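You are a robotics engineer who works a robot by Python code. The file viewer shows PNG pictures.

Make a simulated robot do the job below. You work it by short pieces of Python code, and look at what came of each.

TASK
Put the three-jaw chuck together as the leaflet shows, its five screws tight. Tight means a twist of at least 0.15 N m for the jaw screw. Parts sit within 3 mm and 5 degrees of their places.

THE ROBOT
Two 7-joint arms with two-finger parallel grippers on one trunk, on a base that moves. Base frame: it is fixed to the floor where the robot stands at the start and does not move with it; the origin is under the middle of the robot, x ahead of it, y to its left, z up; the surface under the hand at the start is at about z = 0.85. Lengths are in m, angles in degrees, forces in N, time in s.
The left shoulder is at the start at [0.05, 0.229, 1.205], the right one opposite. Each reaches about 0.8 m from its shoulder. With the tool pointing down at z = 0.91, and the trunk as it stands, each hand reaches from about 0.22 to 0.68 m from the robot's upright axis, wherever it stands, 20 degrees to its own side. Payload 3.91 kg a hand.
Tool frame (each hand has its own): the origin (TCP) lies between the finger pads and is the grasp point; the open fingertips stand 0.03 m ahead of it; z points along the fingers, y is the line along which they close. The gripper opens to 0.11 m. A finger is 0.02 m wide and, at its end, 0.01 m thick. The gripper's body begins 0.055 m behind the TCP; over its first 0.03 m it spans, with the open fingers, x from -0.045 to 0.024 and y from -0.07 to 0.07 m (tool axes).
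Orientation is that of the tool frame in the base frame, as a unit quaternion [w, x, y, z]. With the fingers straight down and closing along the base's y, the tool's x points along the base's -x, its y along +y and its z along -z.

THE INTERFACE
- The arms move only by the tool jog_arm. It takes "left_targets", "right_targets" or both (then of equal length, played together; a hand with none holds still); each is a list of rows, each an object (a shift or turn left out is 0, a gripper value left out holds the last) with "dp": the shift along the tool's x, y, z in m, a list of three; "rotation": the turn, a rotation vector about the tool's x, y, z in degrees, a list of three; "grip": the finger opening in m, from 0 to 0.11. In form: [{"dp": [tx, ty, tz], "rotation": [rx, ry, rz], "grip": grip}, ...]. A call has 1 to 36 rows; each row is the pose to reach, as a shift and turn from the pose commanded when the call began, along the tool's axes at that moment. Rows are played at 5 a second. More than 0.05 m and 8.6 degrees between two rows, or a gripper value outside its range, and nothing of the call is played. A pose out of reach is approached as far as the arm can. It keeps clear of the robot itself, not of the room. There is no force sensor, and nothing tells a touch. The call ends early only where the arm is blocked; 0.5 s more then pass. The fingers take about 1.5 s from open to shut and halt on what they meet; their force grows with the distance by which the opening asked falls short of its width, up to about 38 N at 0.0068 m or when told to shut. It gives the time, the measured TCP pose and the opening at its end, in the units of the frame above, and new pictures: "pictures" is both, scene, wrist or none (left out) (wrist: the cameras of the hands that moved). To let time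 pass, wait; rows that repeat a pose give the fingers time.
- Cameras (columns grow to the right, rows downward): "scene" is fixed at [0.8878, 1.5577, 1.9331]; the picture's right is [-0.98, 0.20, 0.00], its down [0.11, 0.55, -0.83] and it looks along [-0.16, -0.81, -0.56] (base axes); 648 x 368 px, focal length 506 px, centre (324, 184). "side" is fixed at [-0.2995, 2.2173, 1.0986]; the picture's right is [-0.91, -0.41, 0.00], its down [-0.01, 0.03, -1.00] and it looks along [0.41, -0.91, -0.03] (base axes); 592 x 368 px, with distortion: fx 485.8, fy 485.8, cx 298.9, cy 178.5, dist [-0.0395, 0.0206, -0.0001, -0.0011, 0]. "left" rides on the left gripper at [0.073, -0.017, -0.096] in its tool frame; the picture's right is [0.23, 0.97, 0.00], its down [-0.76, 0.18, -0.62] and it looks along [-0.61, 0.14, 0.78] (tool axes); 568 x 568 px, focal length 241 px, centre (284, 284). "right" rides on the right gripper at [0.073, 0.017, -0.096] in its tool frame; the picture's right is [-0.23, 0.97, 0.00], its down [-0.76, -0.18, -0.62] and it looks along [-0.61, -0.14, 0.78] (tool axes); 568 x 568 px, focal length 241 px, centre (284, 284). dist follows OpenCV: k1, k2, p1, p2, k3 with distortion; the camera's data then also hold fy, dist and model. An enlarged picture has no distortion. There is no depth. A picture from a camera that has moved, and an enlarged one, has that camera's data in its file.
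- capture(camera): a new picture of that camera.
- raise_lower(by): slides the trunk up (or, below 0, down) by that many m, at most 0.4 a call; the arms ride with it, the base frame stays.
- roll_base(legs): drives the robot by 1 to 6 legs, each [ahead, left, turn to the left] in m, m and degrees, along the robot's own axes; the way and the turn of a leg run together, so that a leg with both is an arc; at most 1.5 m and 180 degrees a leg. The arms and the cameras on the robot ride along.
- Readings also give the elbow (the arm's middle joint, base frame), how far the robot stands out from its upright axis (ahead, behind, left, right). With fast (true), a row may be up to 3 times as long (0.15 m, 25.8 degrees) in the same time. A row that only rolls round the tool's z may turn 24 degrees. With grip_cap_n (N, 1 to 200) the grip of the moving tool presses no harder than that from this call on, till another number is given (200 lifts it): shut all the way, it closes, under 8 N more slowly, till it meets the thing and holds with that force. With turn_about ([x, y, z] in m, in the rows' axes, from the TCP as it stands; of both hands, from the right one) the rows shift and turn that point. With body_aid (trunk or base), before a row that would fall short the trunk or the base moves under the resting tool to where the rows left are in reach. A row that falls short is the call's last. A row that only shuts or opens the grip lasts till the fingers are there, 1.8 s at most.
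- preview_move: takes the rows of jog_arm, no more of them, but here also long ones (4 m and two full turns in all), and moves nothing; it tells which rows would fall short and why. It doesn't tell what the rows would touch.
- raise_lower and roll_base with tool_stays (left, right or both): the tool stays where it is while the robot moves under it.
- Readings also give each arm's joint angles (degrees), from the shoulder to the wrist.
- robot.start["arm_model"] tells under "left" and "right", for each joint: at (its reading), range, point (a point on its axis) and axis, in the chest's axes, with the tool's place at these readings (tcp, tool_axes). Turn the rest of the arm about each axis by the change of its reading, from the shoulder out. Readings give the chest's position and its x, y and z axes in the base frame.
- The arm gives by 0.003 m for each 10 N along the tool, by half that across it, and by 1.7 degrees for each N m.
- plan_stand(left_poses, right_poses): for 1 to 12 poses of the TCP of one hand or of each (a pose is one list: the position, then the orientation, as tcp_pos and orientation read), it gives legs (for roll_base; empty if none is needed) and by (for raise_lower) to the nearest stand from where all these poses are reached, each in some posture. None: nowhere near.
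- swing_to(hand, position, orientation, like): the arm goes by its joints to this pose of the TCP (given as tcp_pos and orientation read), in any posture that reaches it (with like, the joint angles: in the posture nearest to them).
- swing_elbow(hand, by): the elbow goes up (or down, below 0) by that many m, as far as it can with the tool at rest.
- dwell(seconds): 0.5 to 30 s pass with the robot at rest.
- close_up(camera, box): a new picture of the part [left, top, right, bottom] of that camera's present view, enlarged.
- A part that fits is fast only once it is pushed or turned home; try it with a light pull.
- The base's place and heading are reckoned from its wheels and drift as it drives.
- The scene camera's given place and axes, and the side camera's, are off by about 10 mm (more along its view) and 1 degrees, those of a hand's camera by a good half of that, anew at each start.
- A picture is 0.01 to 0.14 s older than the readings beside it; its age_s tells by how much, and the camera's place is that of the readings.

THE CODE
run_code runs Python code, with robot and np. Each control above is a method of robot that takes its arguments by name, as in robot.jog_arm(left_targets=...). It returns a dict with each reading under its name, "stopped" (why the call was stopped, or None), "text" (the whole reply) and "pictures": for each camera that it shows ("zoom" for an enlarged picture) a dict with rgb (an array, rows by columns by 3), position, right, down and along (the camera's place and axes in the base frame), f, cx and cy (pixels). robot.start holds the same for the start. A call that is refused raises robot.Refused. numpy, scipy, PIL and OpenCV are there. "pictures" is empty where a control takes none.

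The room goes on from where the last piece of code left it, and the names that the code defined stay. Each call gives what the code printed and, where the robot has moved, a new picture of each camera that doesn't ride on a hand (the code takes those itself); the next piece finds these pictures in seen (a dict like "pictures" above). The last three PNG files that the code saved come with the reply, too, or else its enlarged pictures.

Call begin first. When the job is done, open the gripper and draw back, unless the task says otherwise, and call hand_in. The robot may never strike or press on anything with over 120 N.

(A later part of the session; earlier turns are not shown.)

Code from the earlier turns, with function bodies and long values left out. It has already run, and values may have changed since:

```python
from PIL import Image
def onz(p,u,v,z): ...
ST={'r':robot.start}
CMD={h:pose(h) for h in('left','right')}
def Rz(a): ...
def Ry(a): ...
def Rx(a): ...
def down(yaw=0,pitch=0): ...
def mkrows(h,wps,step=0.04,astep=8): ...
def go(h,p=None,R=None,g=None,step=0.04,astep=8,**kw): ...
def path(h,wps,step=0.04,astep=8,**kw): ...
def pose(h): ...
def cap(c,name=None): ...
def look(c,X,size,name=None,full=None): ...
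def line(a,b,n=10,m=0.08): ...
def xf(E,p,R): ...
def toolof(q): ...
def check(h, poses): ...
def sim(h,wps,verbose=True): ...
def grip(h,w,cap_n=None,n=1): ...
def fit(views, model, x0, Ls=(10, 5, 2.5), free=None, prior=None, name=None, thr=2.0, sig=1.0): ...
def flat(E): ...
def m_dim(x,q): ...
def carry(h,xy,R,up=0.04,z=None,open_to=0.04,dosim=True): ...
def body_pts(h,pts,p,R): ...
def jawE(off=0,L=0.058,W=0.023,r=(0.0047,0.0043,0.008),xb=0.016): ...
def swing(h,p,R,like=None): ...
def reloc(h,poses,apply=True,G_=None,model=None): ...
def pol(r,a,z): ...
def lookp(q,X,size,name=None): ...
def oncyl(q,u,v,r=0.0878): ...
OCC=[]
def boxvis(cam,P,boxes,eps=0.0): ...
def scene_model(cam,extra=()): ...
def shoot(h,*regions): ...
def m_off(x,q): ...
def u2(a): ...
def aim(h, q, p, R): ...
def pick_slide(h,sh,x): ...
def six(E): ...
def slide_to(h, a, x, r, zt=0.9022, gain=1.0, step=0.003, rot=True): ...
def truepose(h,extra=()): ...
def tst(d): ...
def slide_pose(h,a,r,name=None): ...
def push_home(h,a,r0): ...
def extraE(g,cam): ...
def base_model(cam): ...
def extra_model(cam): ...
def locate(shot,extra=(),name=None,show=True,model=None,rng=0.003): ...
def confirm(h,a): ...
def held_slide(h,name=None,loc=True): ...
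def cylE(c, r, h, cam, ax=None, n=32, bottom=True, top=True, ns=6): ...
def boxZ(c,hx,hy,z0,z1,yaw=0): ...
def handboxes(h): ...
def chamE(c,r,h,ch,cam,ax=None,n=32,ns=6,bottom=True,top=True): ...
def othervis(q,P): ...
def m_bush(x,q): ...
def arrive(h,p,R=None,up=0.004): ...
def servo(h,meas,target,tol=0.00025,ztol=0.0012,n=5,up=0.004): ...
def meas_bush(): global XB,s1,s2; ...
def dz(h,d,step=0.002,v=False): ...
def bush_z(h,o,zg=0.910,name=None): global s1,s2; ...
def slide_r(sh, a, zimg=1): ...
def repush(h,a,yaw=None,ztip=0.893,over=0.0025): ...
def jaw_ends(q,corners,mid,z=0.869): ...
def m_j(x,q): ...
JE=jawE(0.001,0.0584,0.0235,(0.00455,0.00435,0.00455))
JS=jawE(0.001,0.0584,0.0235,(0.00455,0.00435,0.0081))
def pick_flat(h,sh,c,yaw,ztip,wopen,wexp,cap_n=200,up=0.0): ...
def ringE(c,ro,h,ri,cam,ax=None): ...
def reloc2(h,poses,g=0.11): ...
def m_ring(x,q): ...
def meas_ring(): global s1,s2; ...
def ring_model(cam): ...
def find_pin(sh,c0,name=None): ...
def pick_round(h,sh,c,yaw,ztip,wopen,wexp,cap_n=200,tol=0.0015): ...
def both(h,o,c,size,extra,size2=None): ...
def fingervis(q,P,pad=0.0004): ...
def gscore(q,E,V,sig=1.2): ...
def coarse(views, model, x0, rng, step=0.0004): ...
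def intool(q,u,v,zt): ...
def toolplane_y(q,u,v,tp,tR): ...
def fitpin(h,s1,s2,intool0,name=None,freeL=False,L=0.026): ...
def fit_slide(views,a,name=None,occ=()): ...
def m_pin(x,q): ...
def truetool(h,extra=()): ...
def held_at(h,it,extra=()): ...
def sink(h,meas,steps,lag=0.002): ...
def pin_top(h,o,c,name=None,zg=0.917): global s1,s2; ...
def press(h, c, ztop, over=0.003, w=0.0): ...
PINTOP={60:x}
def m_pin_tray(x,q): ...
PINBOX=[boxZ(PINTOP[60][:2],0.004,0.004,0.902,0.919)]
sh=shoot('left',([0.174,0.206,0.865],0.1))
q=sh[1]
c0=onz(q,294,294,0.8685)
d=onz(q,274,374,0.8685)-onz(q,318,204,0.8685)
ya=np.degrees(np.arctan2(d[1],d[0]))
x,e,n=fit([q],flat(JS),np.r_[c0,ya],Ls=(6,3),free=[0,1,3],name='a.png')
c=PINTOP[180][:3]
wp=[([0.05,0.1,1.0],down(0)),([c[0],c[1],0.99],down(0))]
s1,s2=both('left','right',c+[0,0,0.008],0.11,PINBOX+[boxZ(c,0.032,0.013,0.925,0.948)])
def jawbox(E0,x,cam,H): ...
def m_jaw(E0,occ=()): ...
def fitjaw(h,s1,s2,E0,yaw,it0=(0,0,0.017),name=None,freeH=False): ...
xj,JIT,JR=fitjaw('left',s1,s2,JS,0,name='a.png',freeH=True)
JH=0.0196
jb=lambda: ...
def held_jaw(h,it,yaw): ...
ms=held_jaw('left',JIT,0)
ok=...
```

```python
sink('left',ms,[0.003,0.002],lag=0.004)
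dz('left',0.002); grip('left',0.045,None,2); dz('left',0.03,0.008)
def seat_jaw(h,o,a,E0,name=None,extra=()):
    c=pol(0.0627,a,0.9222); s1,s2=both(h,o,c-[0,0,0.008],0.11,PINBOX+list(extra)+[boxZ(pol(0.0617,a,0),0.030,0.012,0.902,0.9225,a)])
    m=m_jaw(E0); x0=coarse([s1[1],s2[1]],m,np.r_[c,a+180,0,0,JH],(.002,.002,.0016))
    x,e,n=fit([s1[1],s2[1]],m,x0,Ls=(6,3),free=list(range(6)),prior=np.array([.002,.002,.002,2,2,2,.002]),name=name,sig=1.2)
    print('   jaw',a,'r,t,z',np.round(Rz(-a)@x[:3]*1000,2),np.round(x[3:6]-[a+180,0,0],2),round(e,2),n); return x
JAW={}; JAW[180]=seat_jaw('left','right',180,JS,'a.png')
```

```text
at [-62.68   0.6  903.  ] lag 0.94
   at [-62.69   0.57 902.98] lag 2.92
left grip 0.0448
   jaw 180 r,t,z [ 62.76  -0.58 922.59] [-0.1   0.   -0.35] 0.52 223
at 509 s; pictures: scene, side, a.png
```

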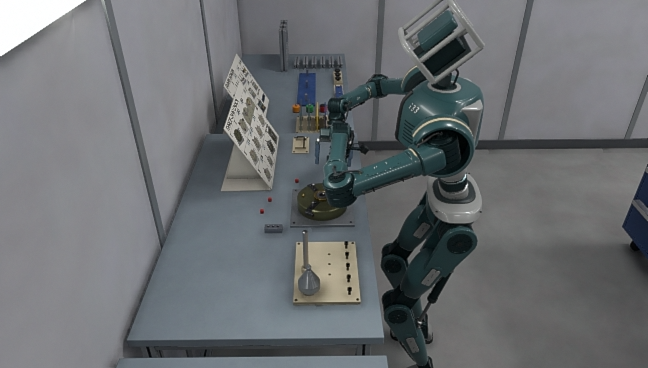

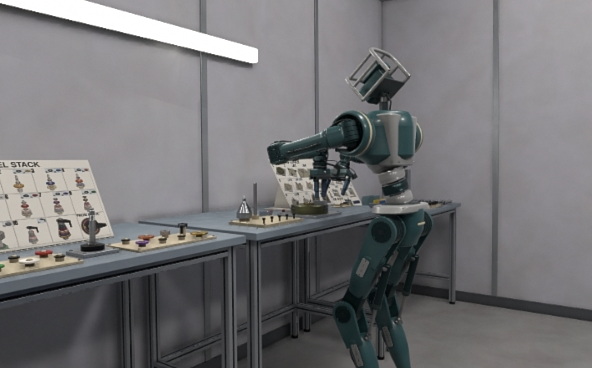

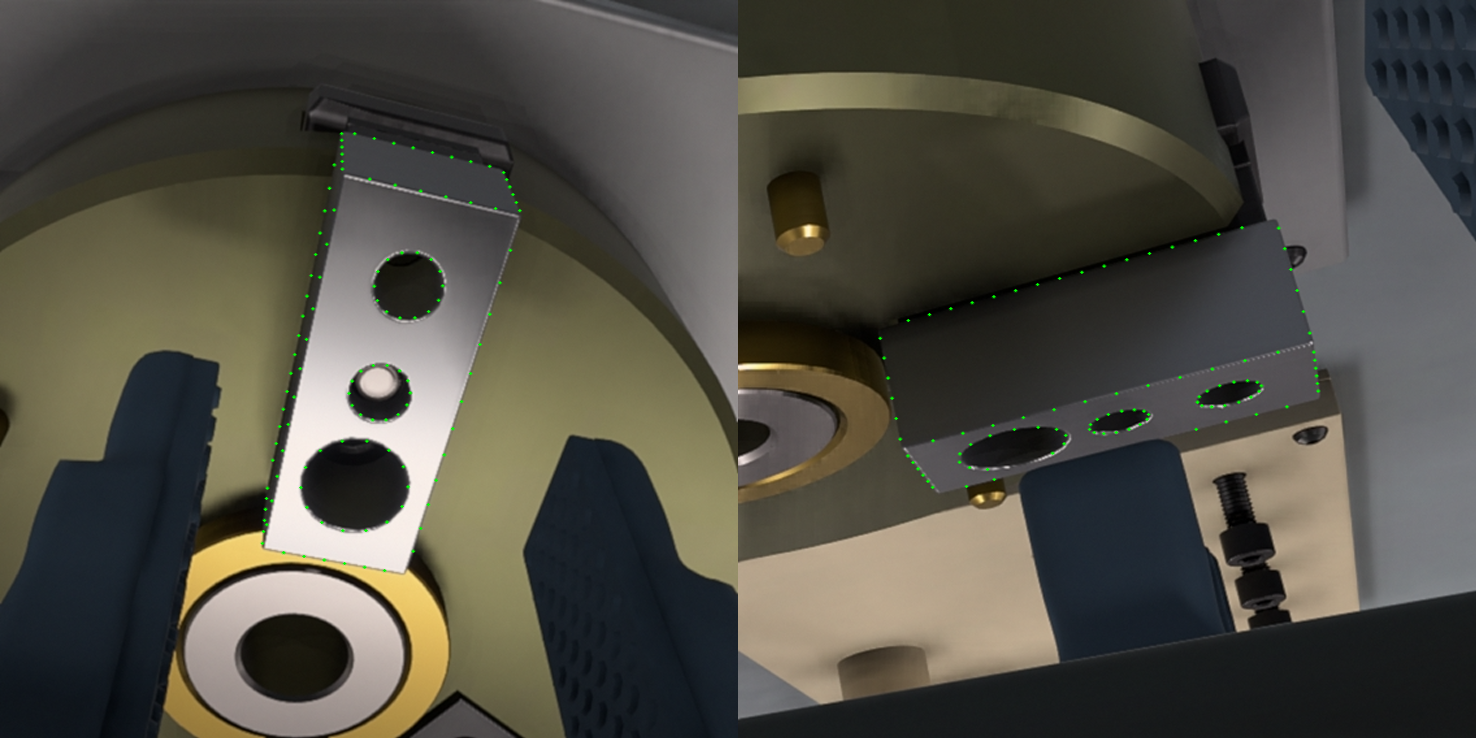

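```python
def jawocc(a,x): return boxZ(x[:3]+0.001*u2(a+180),0.0296,0.012,0.902,0.9228,a)
OCC.append(jawocc(180,JAW[180])); PINBOX=PINBOX[:2]
dz('left',0.04,0.02)
wp=[([0.0,0.08,1.0],down(0),0.045),([0.16,0.125,1.0],down(0)),([0.166,0.125,0.935],down(0))]
print(sim('left',wp)); path('left',wp,step=0.03)
sh=shoot('left',([0.164,0.125,0.865],0.1)); q=sh[1]
for ya in(0,180):
    x0=coarse([q],flat(JE),np.r_[0.164,0.125,0.869,ya],(.004,.004,0))
    x,e,n=fit([q],flat(JE),x0,Ls=(6,3),free=[0,1,3],name='a.png' if ya==0 else 'b.png'); print(x,e,n)
```

```text
worst (0.0921037124621743, 'fore', 'rod', array([0.166, 0.125, 0.935])) end j [  76.   28.  -83.   70. -102.   86. -134.] elbow [-0.0558  0.3267  1.1482]
(0.0921037124621743, 'fore', 'rod', array([0.166, 0.125, 0.935]))
left t 512.9 p [0.1661 0.1239 0.9351] err mm [ 0.1 -1.1  0.1] rot [ 0.   0.  -0.1] g 0.0448 j [75.9, 28.0, -82.5, 69.8, -102.0, 86.5, -134.1]
[ 0.1655  0.1272  0.869  -0.0403] 0.361888951347895 66
[  0.1655   0.1272   0.869  179.9696] 0.3120147978980289 78
at 513 s; pictures: scene, side, a.png, b.png
```

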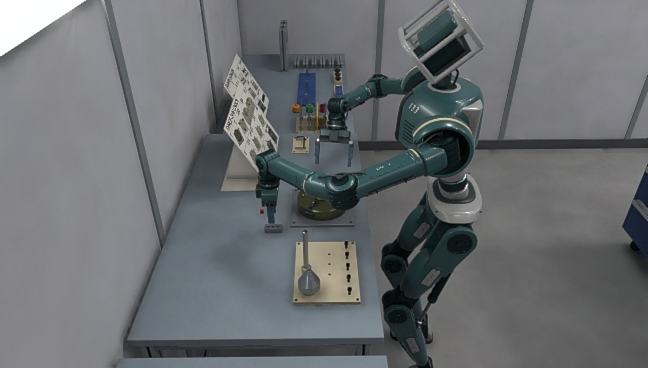

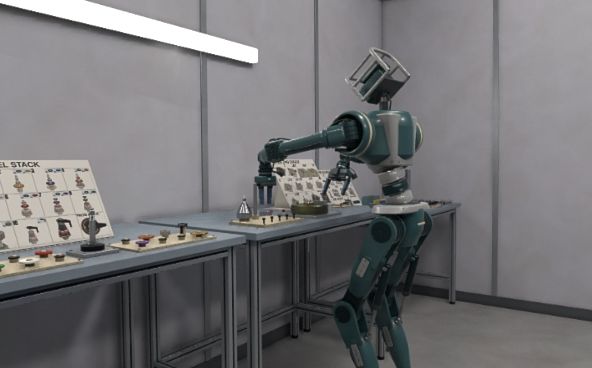

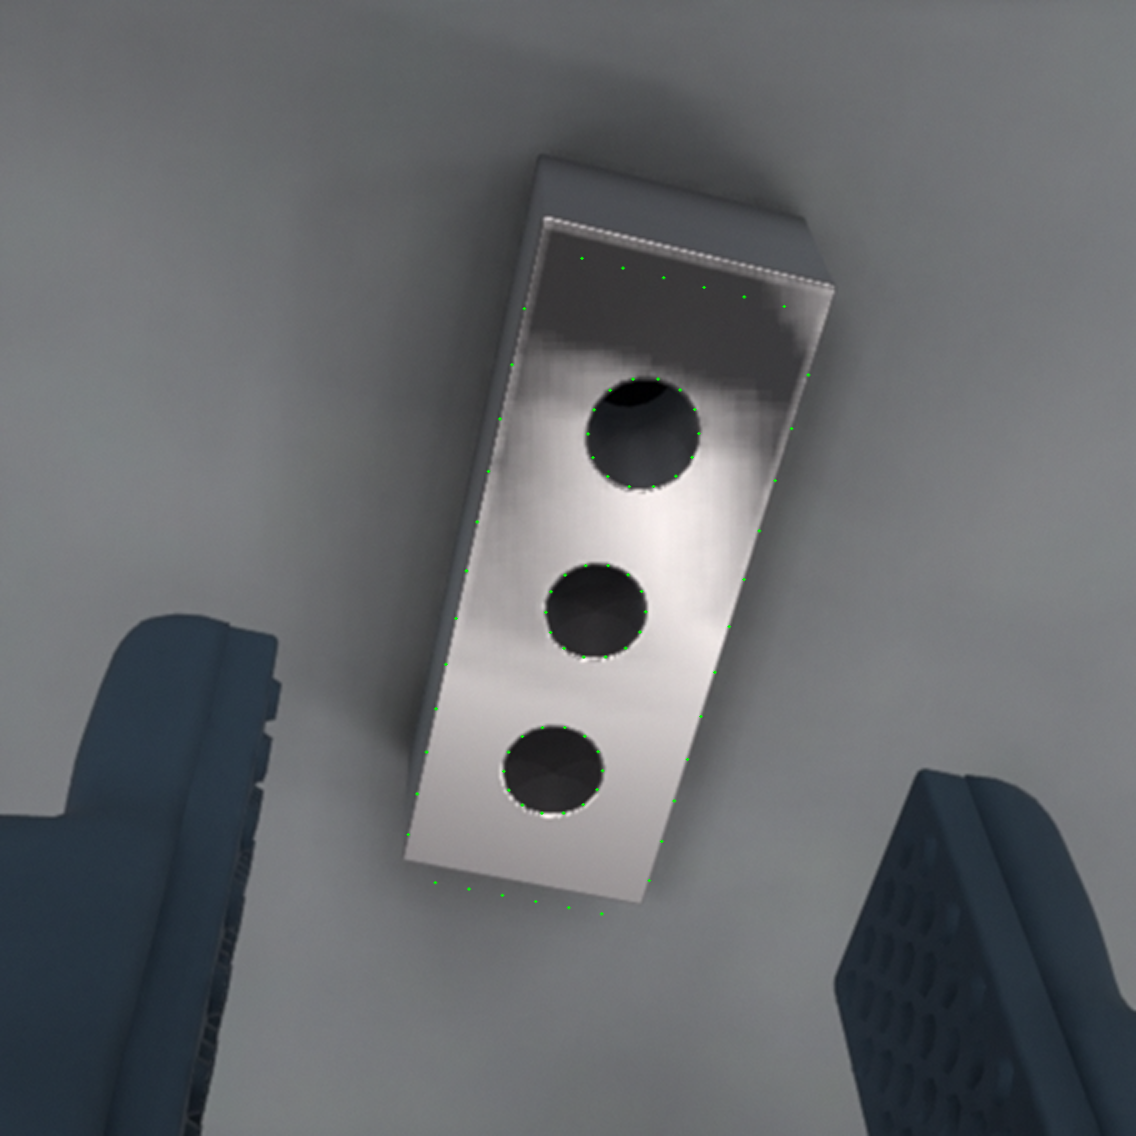

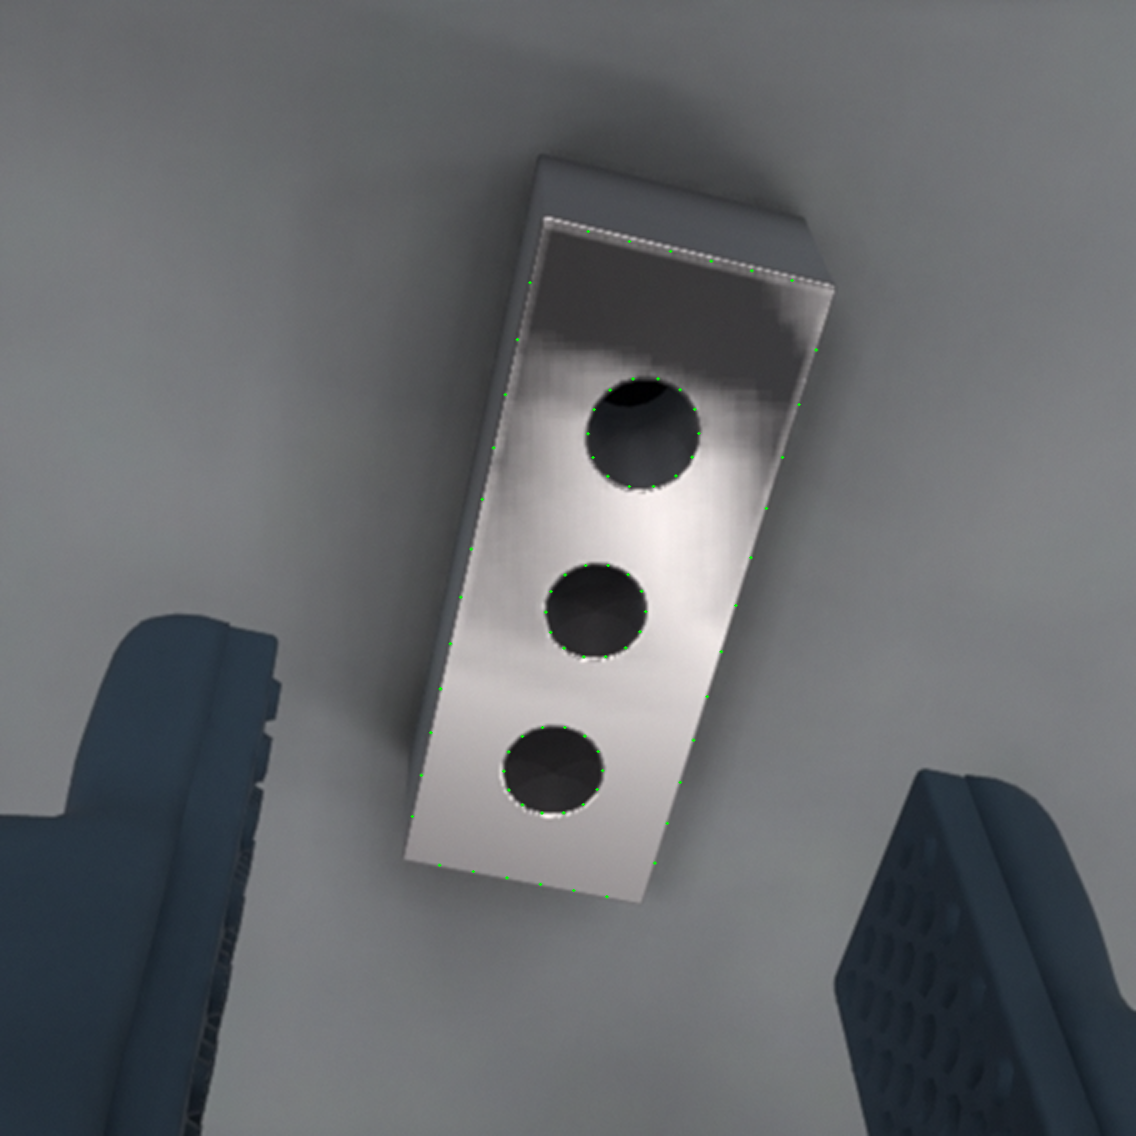

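```python
pick_flat('left',sh,x[:2],x[3]-180,0.855,0.045,0.0234)
dz('left',0.01,0.005); dz('left',0.08,0.03)
c=PINTOP[60][:3]
wp=[([0.08,0.09,0.995],down(50)),([c[0],c[1],0.99],down(60))]
print(sim('left',wp)); path('left',wp,step=0.03); go('left',[c[0],c[1],0.919+0.008+0.0055+0.0305],down(60),step=0.01)
s1,s2=both('left','right',c+[0,0,0.008],0.11,PINBOX+[boxZ(c,0.032,0.013,0.923,0.948,60)])
xj,JIT,JR=fitjaw('left',s1,s2,JE,240,name='a.png')
xs=fit_slide([s1[1],s2[1]],60,'b.png',[boxZ(xj[:2],0.032,0.013,xj[2]-0.02,xj[2],60)]+PINBOX)
```

```text
left grip 0.0233
worst (0.10869732932662987, 'elbow', 'rod', array([0.032, 0.054, 0.99 ])) end j [  76.   31.  -79.  104. -101.   97.  -44.] elbow [-0.0603  0.3391  1.1494]
(0.10869732932662987, 'elbow', 'rod', array([0.032, 0.054, 0.99 ]))
left t 520.2 p [0.0314 0.0531 0.988 ] err mm [-0.3 -1.4 -2. ] rot [ 0.2  0.3 -0.3] g 0.0233 j [75.5, 30.3, -78.9, 103.3, -101.2, 96.6, -44.6]
left t 521.2 p [0.0312 0.0532 0.9611] err mm [-0.4 -1.2 -1.9] rot [ 0.3 -0.2  0. ] g 0.0233 j [73.2, 30.5, -80.7, 102.9, -104.3, 93.9, -44.5]
   jaw top [ 31.16  53.44 947.68] [240.11  -0.09   0.85] H 19.6 0.4 108 bottom in tool [-0.63 -0.1  33.53]
   slide [ 62.92  -0.07 902.83] 0.02 0.19 46
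at 521 s; pictures: scene, side, a.png, b.png
```

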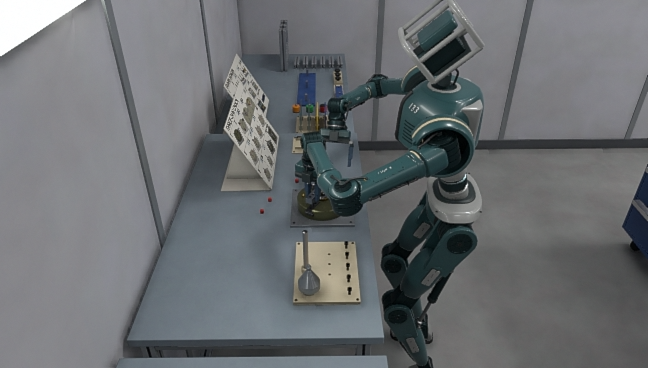

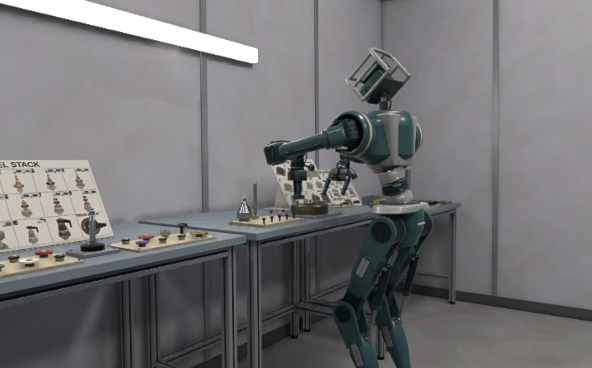

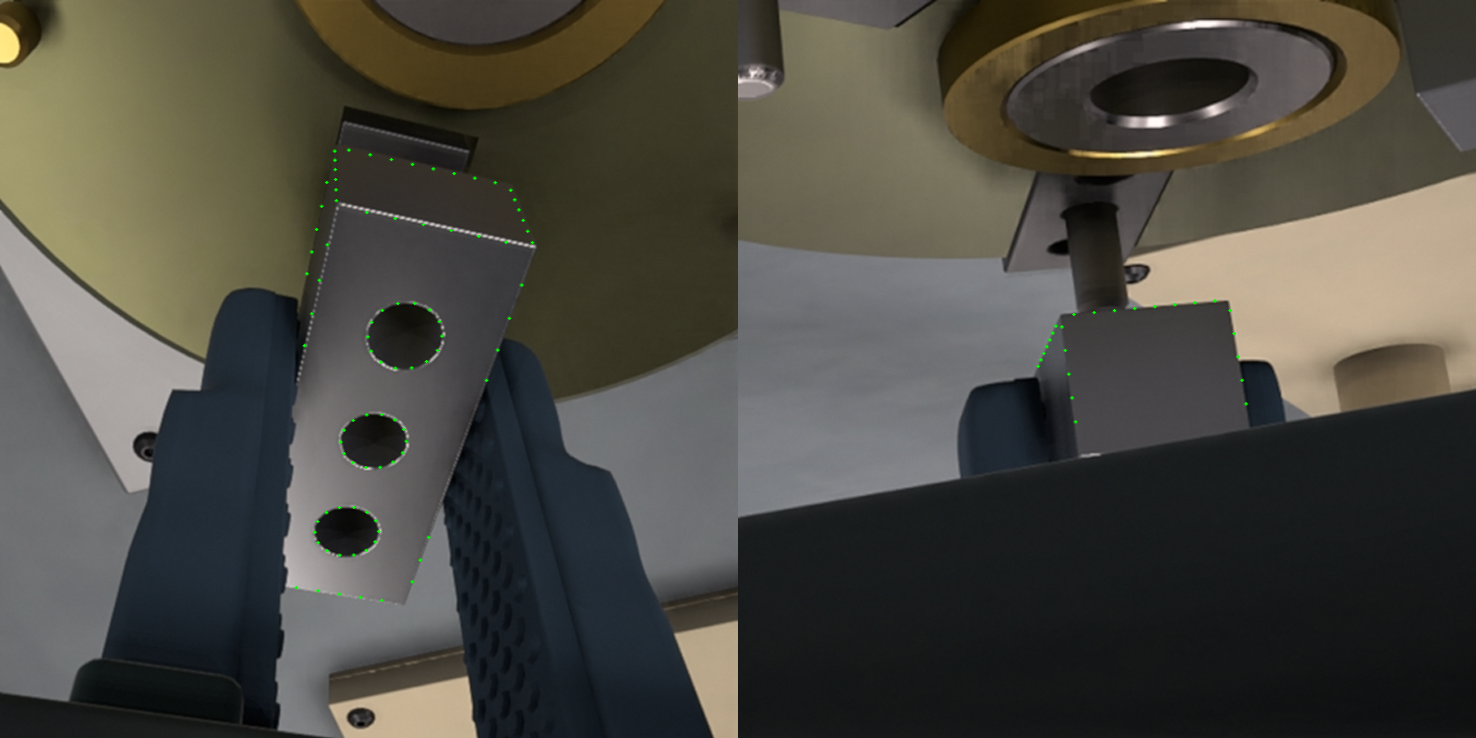

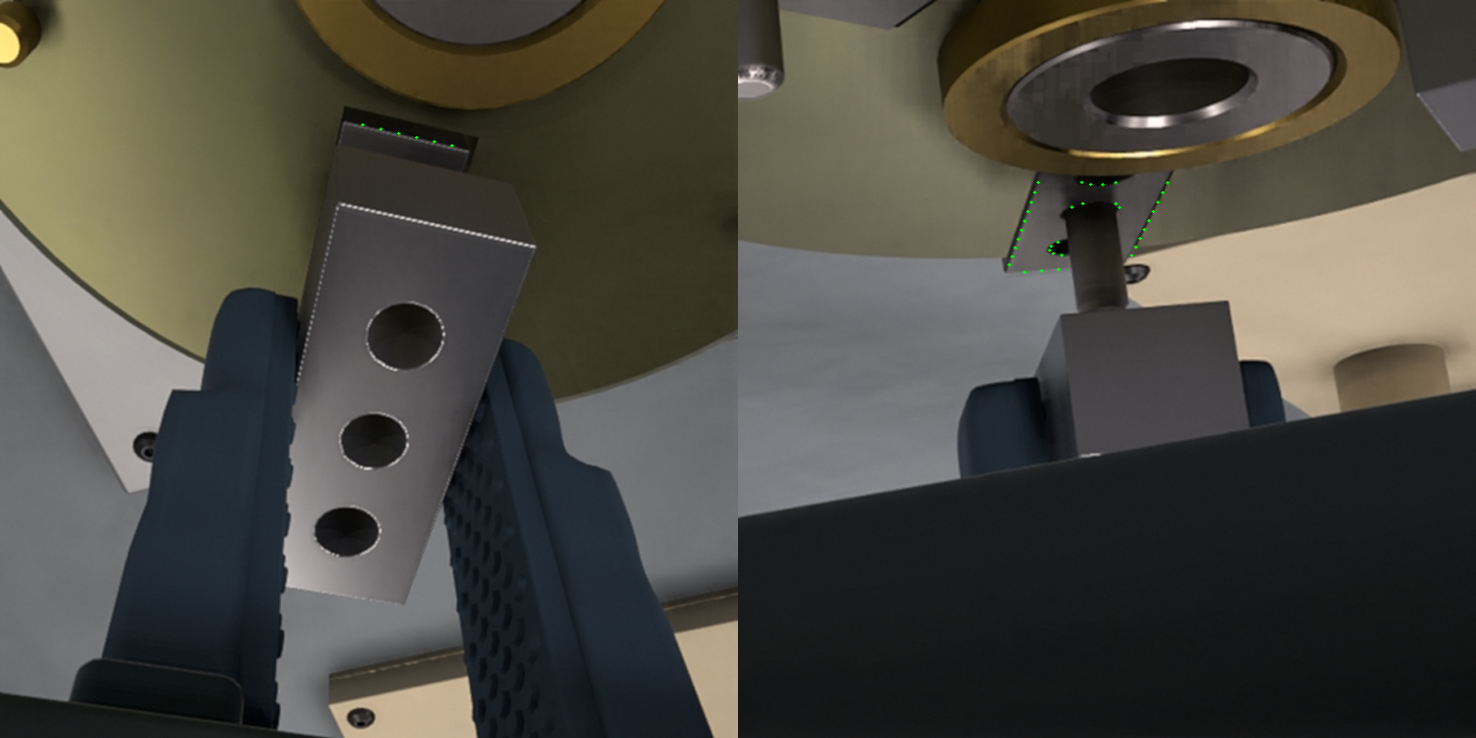

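```python
def put_jaw(h,o,a,it,c,E0):
    ms=held_jaw(h,it,a)
    ok=servo(h,ms,[c[0],c[1],0.9220],tol=0.0005,n=7); print(ok)
    if not ok: return
    ok=sink(h,ms,[0.004,0.004,0.005,0.004]); print(ok)
    if not ok: return
    z=ms()[2]; sink(h,ms,[max(z-0.903,0.001)+0.001,0.002],lag=0.005)
    dz(h,0.002); grip(h,0.045,None,2); dz(h,0.03,0.008)
    JAW[a]=seat_jaw(h,o,a,E0,'a.png')
put_jaw('left','right',60,JIT,c,JE)
```

```text
off mm [-0.19 -1.22  6.01]
   off mm [0.38 0.47 0.47]
   off mm [ 0.   -0.53  0.86]
   off mm [-0.06  0.67 -0.12]
   off mm [-0.08 -0.9  -1.07]
   off mm [0.33 0.38 0.27]
   off mm [0.68 0.51 0.84]
False
at 528 s; pictures: scene, side, 1345_zoom.png, 1348_zoom.png, 1351_zoom.png
```

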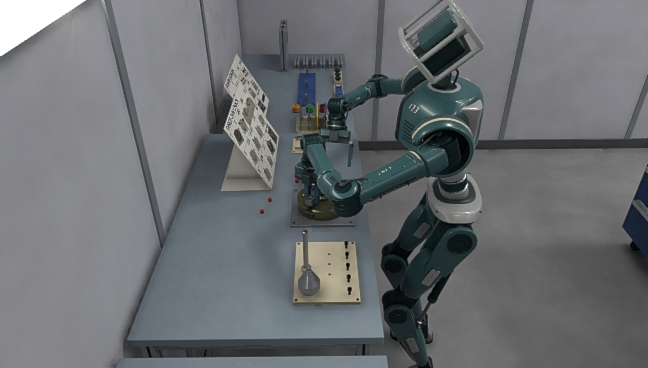

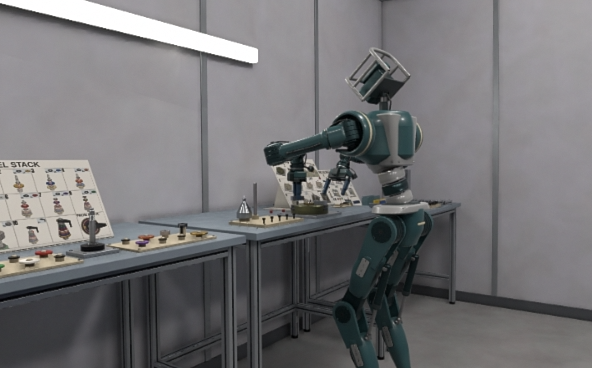

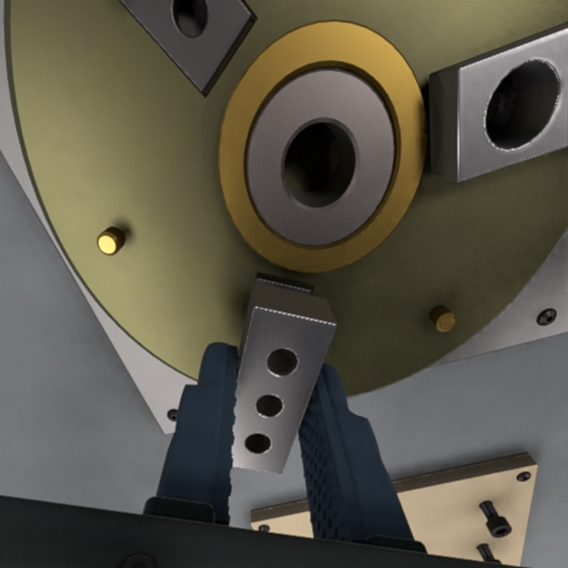

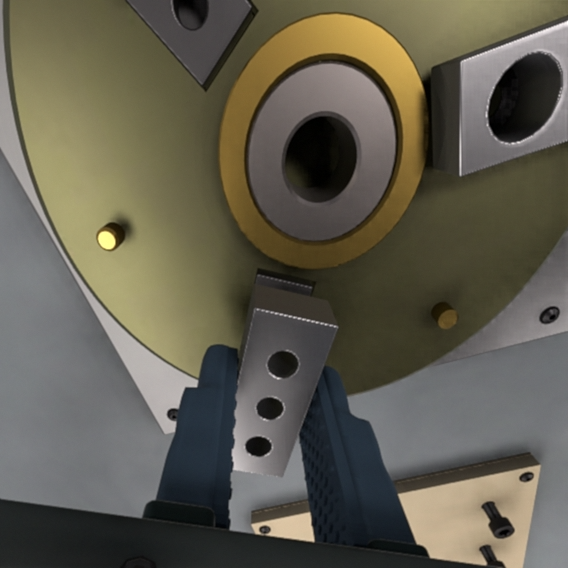

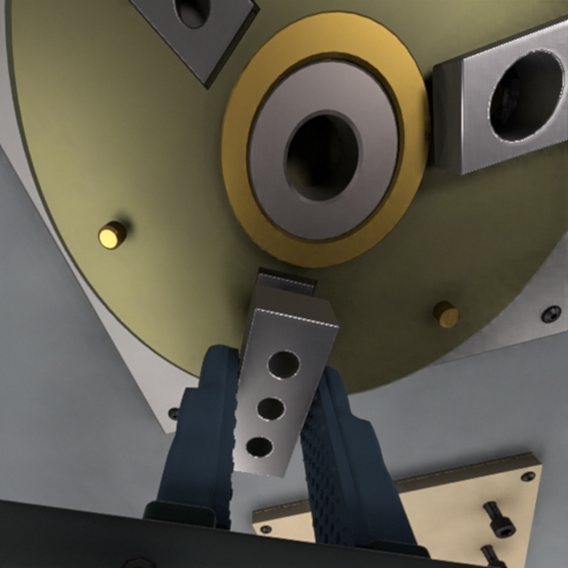

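```python
def servo(h,meas,target,tol=0.00025,ztol=0.0014,n=5,up=0.004):
    for i in range(n):
        c=meas(); e=np.array(target)-c; print('   off mm',np.round(-e*1000,2))
        if np.hypot(e[0],e[1])<tol and abs(e[2])<ztol: return True
        if i==n-1: return False
        if abs(e[2])<0.0005: e[2]=0
        arrive(h,CMD[h][0]+np.where(abs(e)>0.0013,1,0.55)*e,up=up)
def put_jaw(h,o,a,it,c,E0):
    ms=held_jaw(h,it,a)
    ok=servo(h,ms,[c[0],c[1],0.9220],tol=0.0006,n=8); print(ok)
    if not ok: return
    ok=sink(h,ms,[0.004,0.004,0.005,0.004]); print(ok)
    if not ok: return
    z=ms()[2]; sink(h,ms,[max(z-0.903,0.001)+0.001,0.002],lag=0.005)
    dz(h,0.002); grip(h,0.045,None,2); dz(h,0.03,0.008)
    JAW[a]=seat_jaw(h,o,a,E0,'a.png')
put_jaw('left','right',60,JIT,c-0.0002*u2(60),JE)
```

```text
off mm [0.79 0.69 0.85]
   off mm [-0.53 -0.44 -0.15]
   off mm [-0.12  0.7  -0.01]
   off mm [ 0.05 -0.35 -0.53]
True
   at [ 30.69  53.94 917.46] lag -0.0
   at [ 30.81  53.97 914.33] lag 0.86
   at [ 31.8   54.64 908.8 ] lag 0.33
   at [ 31.06  54.46 904.57] lag 0.1
True
   at [ 31.18  54.48 902.71] lag 0.69
   at [ 31.19  54.48 902.65] lag 2.63
left grip 0.0445
   jaw 60 r,t,z [ 63.09   0.7  922.59] [-0.02  0.09  0.64] 0.53 224
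at 539 s; pictures: scene, side, a.png
```

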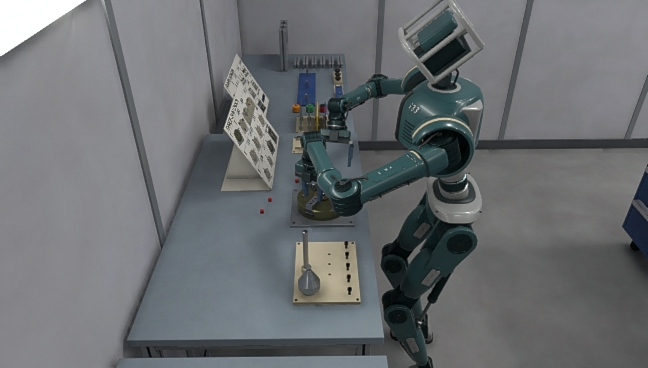

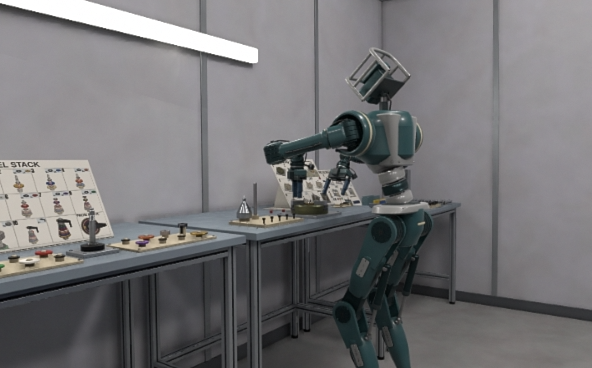

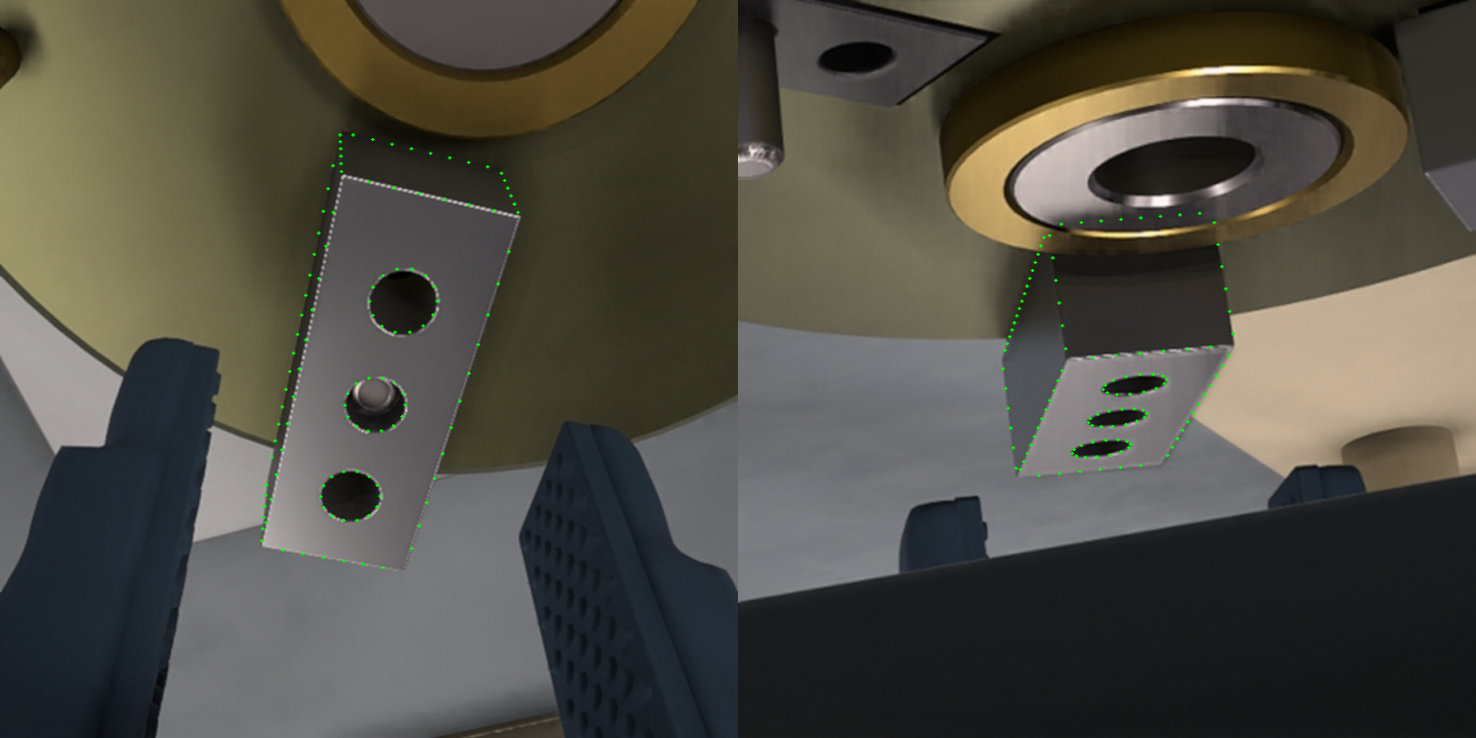

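```python
OCC.append(jawocc(60,JAW[60])); PINBOX=[PINBOX[1]]
dz('left',0.04,0.02)
OBSL=(pol(0.165,130,0.972),down(-50,30))
wp=[([-0.03,0.1,1.01],down(0),0.11),(OBSL[0]+[0,0,0.03],down(-45,15)),OBSL]
print(sim('left',wp)); path('left',wp,step=0.03)
wp=[([-0.05,-0.25,1.03],down(-280)),([-0.06,-0.28,1.03],down(-200)),([-0.07,-0.33,1.03],down(-100)),([-0.08,-0.42,1.03],down(-10),0.045),([-0.08,-0.51,0.98],down(0))]
print(sim('right',wp)); path('right',wp,step=0.03)
q=cap('right','a.png')
```

```text
ik err 9.464802882527955 [-0.0934  0.122   1.0033] [ 118.9971   47.404  -127.1602  141.      -97.6898   58.7406 -121.7123]
ik err 22.216029444500602 [-0.1061  0.1264  1.002 ] [ 133.2715   38.5148 -144.      141.      -92.2688   41.885  -130.7341]
ik err 32.471931230981426 [-0.1061  0.1264  0.987 ] [ 126.7115   46.4792 -144.      141.     -103.8568   39.6596 -132.8752]
ik err 38.11714613310106 [-0.1061  0.1264  0.972 ] [ 118.8167   56.5673 -144.      141.     -117.3598   35.1831 -136.9973]
worst (0.11701473587711186, 'elbow', 'rod', array([0.024, 0.061, 1.007])) end j [ 119.   57. -144.  141. -117.   35. -137.] elbow [-0.1536  0.4572  1.2876]
(0.11701473587711186, 'elbow', 'rod', array([0.024, 0.061, 1.007]))
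Traceback (most recent call last):
  File "code144", line 5, in <module>
    print(sim('left',wp)); path('left',wp,step=0.03)
                           ~~~~^^^^^^^^^^^^^^^^^^^^^
  File "code3", line 55, in path
    def path(h,wps,step=0.04,astep=8,**kw): return play(h,mkrows(h,wps,step,astep),**kw)
                                                   ~~~~^^^^^^^^^^^^^^^^^^^^^^^^^^^^^^^^^
  File "code31", line 15, in play
    if 'every row' not in t: raise Short(t)
                             ^^^^^^^^^^^^^^
Short: left hand would fall short: row 14, 15, 16 (row 14: joint 4 at its end (1 is at the shoulder); short by 0.013 m and 7.0 degrees; the last pose is in reach with the trunk moved by -0.25 m; with body_aid the robot looks for a place from which the rows are in reach)
at 540 s; pictures: scene, side
```

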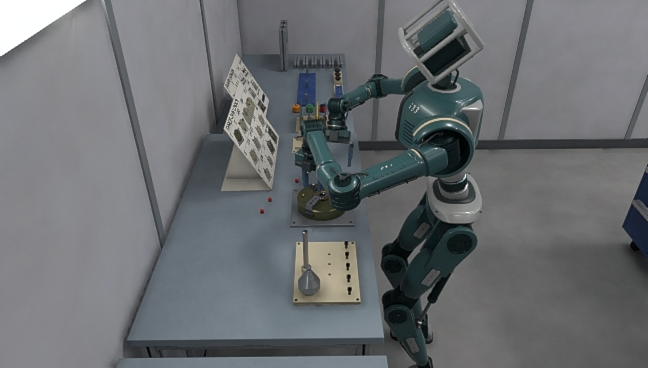

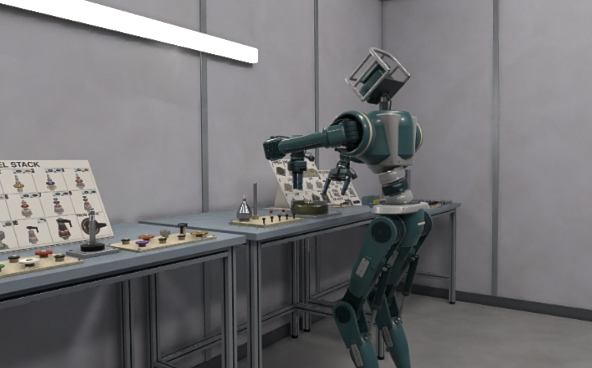

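```python
for name,wp in {
 'A':[([0.02,0.1,1.02],down(130),0.11),([0.02,0.12,1.02],down(200)),(pol(0.15,85,1.0),down(255,15)),(pol(0.15,85,0.972),down(262,30))],
 'B':[([0.0,0.1,1.02],down(0),0.11),(pol(0.13,100,1.0),down(-50,10)),(pol(0.13,100,0.975),down(-55,22))],
 }.items():
    print(name); sim('left',wp); print(check('left',mkrows('left',wp,0.03,8)))
```

```text
A
worst (0.04256842955660558, 'cam', 'rod', array([0.013, 0.149, 0.972])) end j [ 51.  59. -57. 112. -86.  75. 131.] elbow [-0.1768  0.464   1.1142]
left hand would fall short: row 24, 25, 26, 27, 28 (row 24: joint 7 at its end (1 is at the shoulder); short by 0.003 m and 53.0 degrees; another posture of the arm reaches the last pose; with body_aid the robot looks for a place from which the rows are in reach)
B
worst (0.11727492668262171, 'elbow', 'rod', array([0.027, 0.061, 1.009])) end j [  68.   62.  -80.  132. -111.   69. -160.] elbow [-0.1645  0.4694  1.1574]
every row is in reach
at 540 s; pictures: scene, side
```

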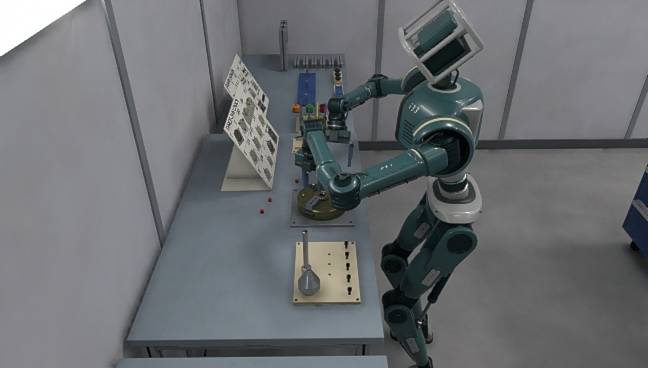

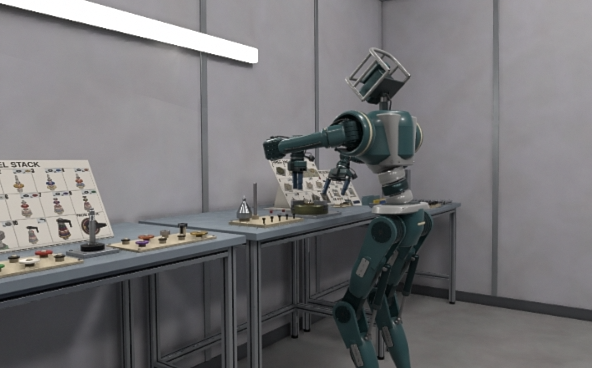

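```python
OBSL=(pol(0.14,95,0.97),down(-55,27))
wp=[([0.0,0.1,1.02],down(0),0.11),(pol(0.14,95,1.0),down(-50,10)),OBSL]
print(sim('left',wp)); path('left',wp,step=0.03)
wp=[([-0.05,-0.25,1.03],down(-280)),([-0.06,-0.28,1.03],down(-200)),([-0.07,-0.33,1.03],down(-100)),([-0.08,-0.42,1.03],down(-10),0.045),([-0.08,-0.51,0.98],down(0))]
print(sim('right',wp)); path('right',wp,step=0.03)
q=cap('right','a.png'); q2=cap('left','b.png')
```

```text
worst (0.11727492668262171, 'elbow', 'rod', array([0.027, 0.061, 1.009])) end j [  66.   66.  -80.  131. -113.   61. -164.] elbow [-0.1856  0.4833  1.1592]
(0.11727492668262171, 'elbow', 'rod', array([0.027, 0.061, 1.009]))
left t 544.2 p [-0.0115  0.1388  0.9682] err mm [ 0.7 -0.7 -1.8] rot [ 0.1  0.1 -0.1] g 0.1102 j [64.4, 65.7, -78.5, 130.8, -112.7, 61.5, -164.2]
worst (0.15634405639384116, 'body', 'chuck', array([-0.045, -0.182,  0.984])) end j [  66.   89.  -73.  104.  -92.   83. -169.] elbow [-0.3757 -0.548   1.2088]
(0.15634405639384116, 'body', 'chuck', array([-0.045, -0.182,  0.984]))
Traceback (most recent call last):
  File "code146", line 5, in <module>
    print(sim('right',wp)); path('right',wp,step=0.03)
                            ~~~~^^^^^^^^^^^^^^^^^^^^^^
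  File "code3", line 55, in path
    def path(h,wps,step=0.04,astep=8,**kw): return play(h,mkrows(h,wps,step,astep),**kw)
                                                   ~~~~^^^^^^^^^^^^^^^^^^^^^^^^^^^^^^^^^
  File "code31", line 15, in play
    if 'every row' not in t: raise Short(t)
                             ^^^^^^^^^^^^^^
Short: right hand would fall short: row 23, 24, 25, 26, 27, 28, 29, 30, 31, 32, 33, 34, 35 (row 23: joint 7 at its end (1 is at the shoulder); short by 0.007 m and 124.0 degrees; another posture of the arm reaches the last pose; with body_aid the robot looks for a place from which the rows are in reach)
at 544 s; pictures: scene, side
```

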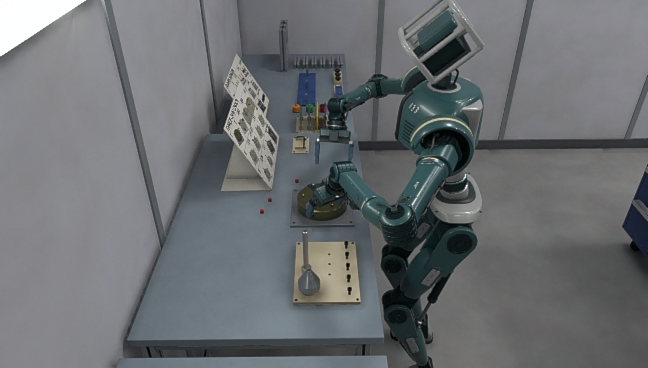

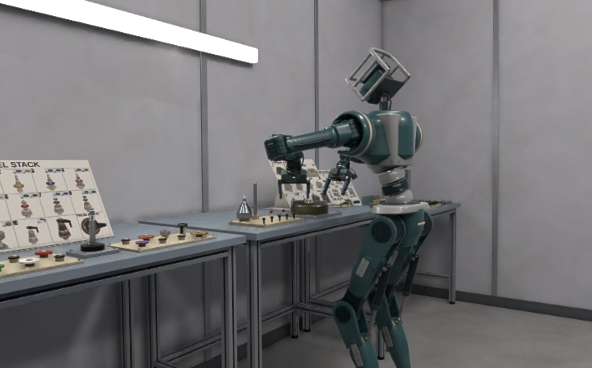

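```python
print(ST['r']['right_joint angles'])
path('right',[([-0.05,-0.25,1.03],down(-280)),([-0.06,-0.28,1.03],down(-200)),([-0.065,-0.3,1.03],down(-150))],step=0.03)
wp=[([-0.07,-0.33,1.03],down(-100)),([-0.08,-0.42,1.03],down(-50),0.045),([-0.08,-0.51,0.98],down(-40))]
print(sim('right',wp)); path('right',wp,step=0.03)
q=cap('right','a.png'); q2=cap('left','b.png')
```

```text
[53.5, 55.1, -64.2, 122.5, -97.5, 68.7, 155.4]
right t 548.8 p [-0.0645 -0.2989  1.0296] err mm [ 0.5  1.1 -0.4] rot [0.  0.  0.1] g 0.1098 j [71.7, 65.8, -67.4, 124.5, -92.9, 99.0, 22.2]
worst (0.18099996047555056, 'body', 'table', array([-0.08, -0.51,  0.98])) end j [  65.   88.  -71.  104.  -92.   83. -129.] elbow [-0.3764 -0.5466  1.205 ]
(0.18099996047555056, 'body', 'table', array([-0.08, -0.51,  0.98]))
right t 552.8 p [-0.081  -0.509   0.9811] err mm [-1.   1.   1.1] rot [0.2 0.2 0.2] g 0.0443 j [60.6, 88.7, -67.4, 104.3, -92.1, 83.6, -129.3]
at 553 s; pictures: scene, side, a.png, b.png
```

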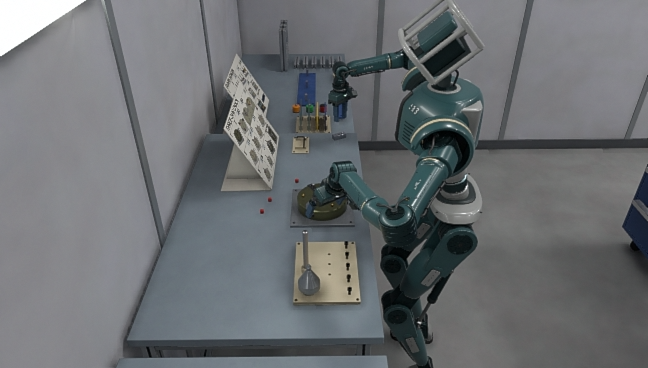

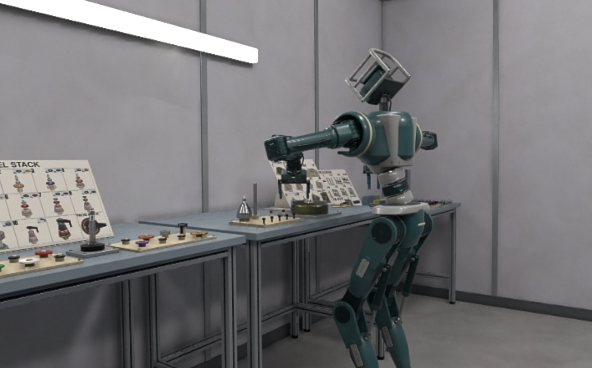

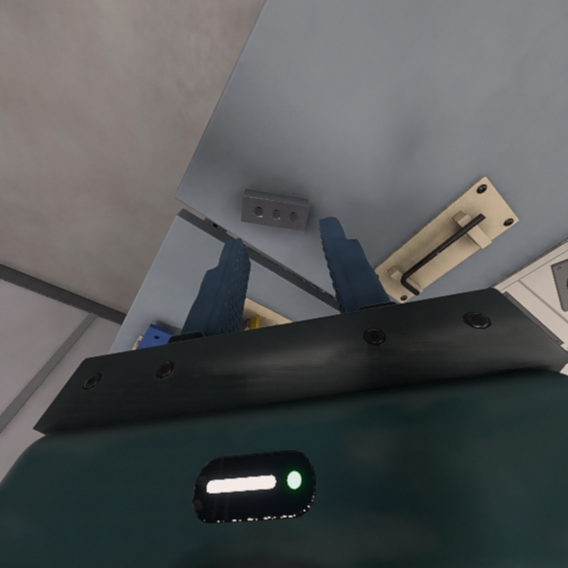

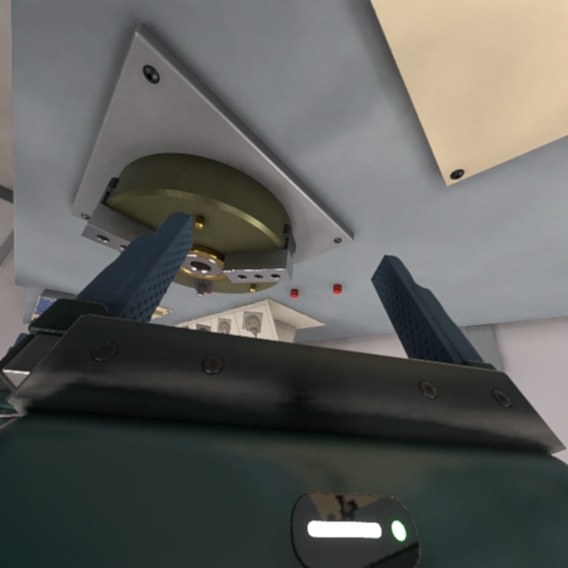

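```python
m0=onz(q,276.5,214,0.869); d=onz(q,294,215.5,0.869)-onz(q,259,212,0.869); ya=np.degrees(np.arctan2(d[1],d[0])); print(m0,ya)
yg=ya-180 if ya>0 else ya
wp=[(m0*[1,1,0]+[0,0,0.97],down(yg)),(m0*[1,1,0]+[0,0,0.935],down(yg))]
print(sim('right',wp)); path('right',wp,step=0.03)
sh=shoot('right',(m0,0.1)); q=sh[1]; fits=[]
for k,yy in enumerate((yg,yg+180)):
    best=None
    for dy in(-3,0,3):
        x0=coarse([q],flat(JE),np.r_[m0,yy+dy],(.005,.005,0))
        r=fit([q],flat(JE),x0,Ls=(8,5,3),free=[0,1,3])
        if best is None or r[2]/(r[1]+.5)>best[2]/(best[1]+.5): best=r
    r=fit([q],flat(JE),best[0],Ls=(3,),free=[0,1,3],name='ab'[k]+'.png'); print(r); fits.append(r)
```

```text
[-0.0768 -0.5234  0.869 ] 30.585887368738316
worst (0.1359991548285363, 'body', 'table', array([-0.077, -0.523,  0.935])) end j [ 57.  86. -71.  99. -94.  77. -22.] elbow [-0.3682 -0.5461  1.1957]
(0.1359991548285363, 'body', 'table', array([-0.077, -0.523,  0.935]))
right t 556.5 p [-0.0762 -0.5238  0.9333] err mm [ 0.6 -0.5 -1.7] rot [ 0.2  0.2 -0.1] g 0.0443 j [52.9, 86.2, -66.8, 99.2, -94.4, 76.9, -22.1]
(array([  -0.0773,   -0.524 ,    0.869 , -153.111 ]), 0.695131978078243, 78)
(array([-0.0772, -0.5239,  0.869 , 26.9169]), 0.7518015553951163, 66)
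at 556 s; pictures: scene, side, a.png, b.png
```

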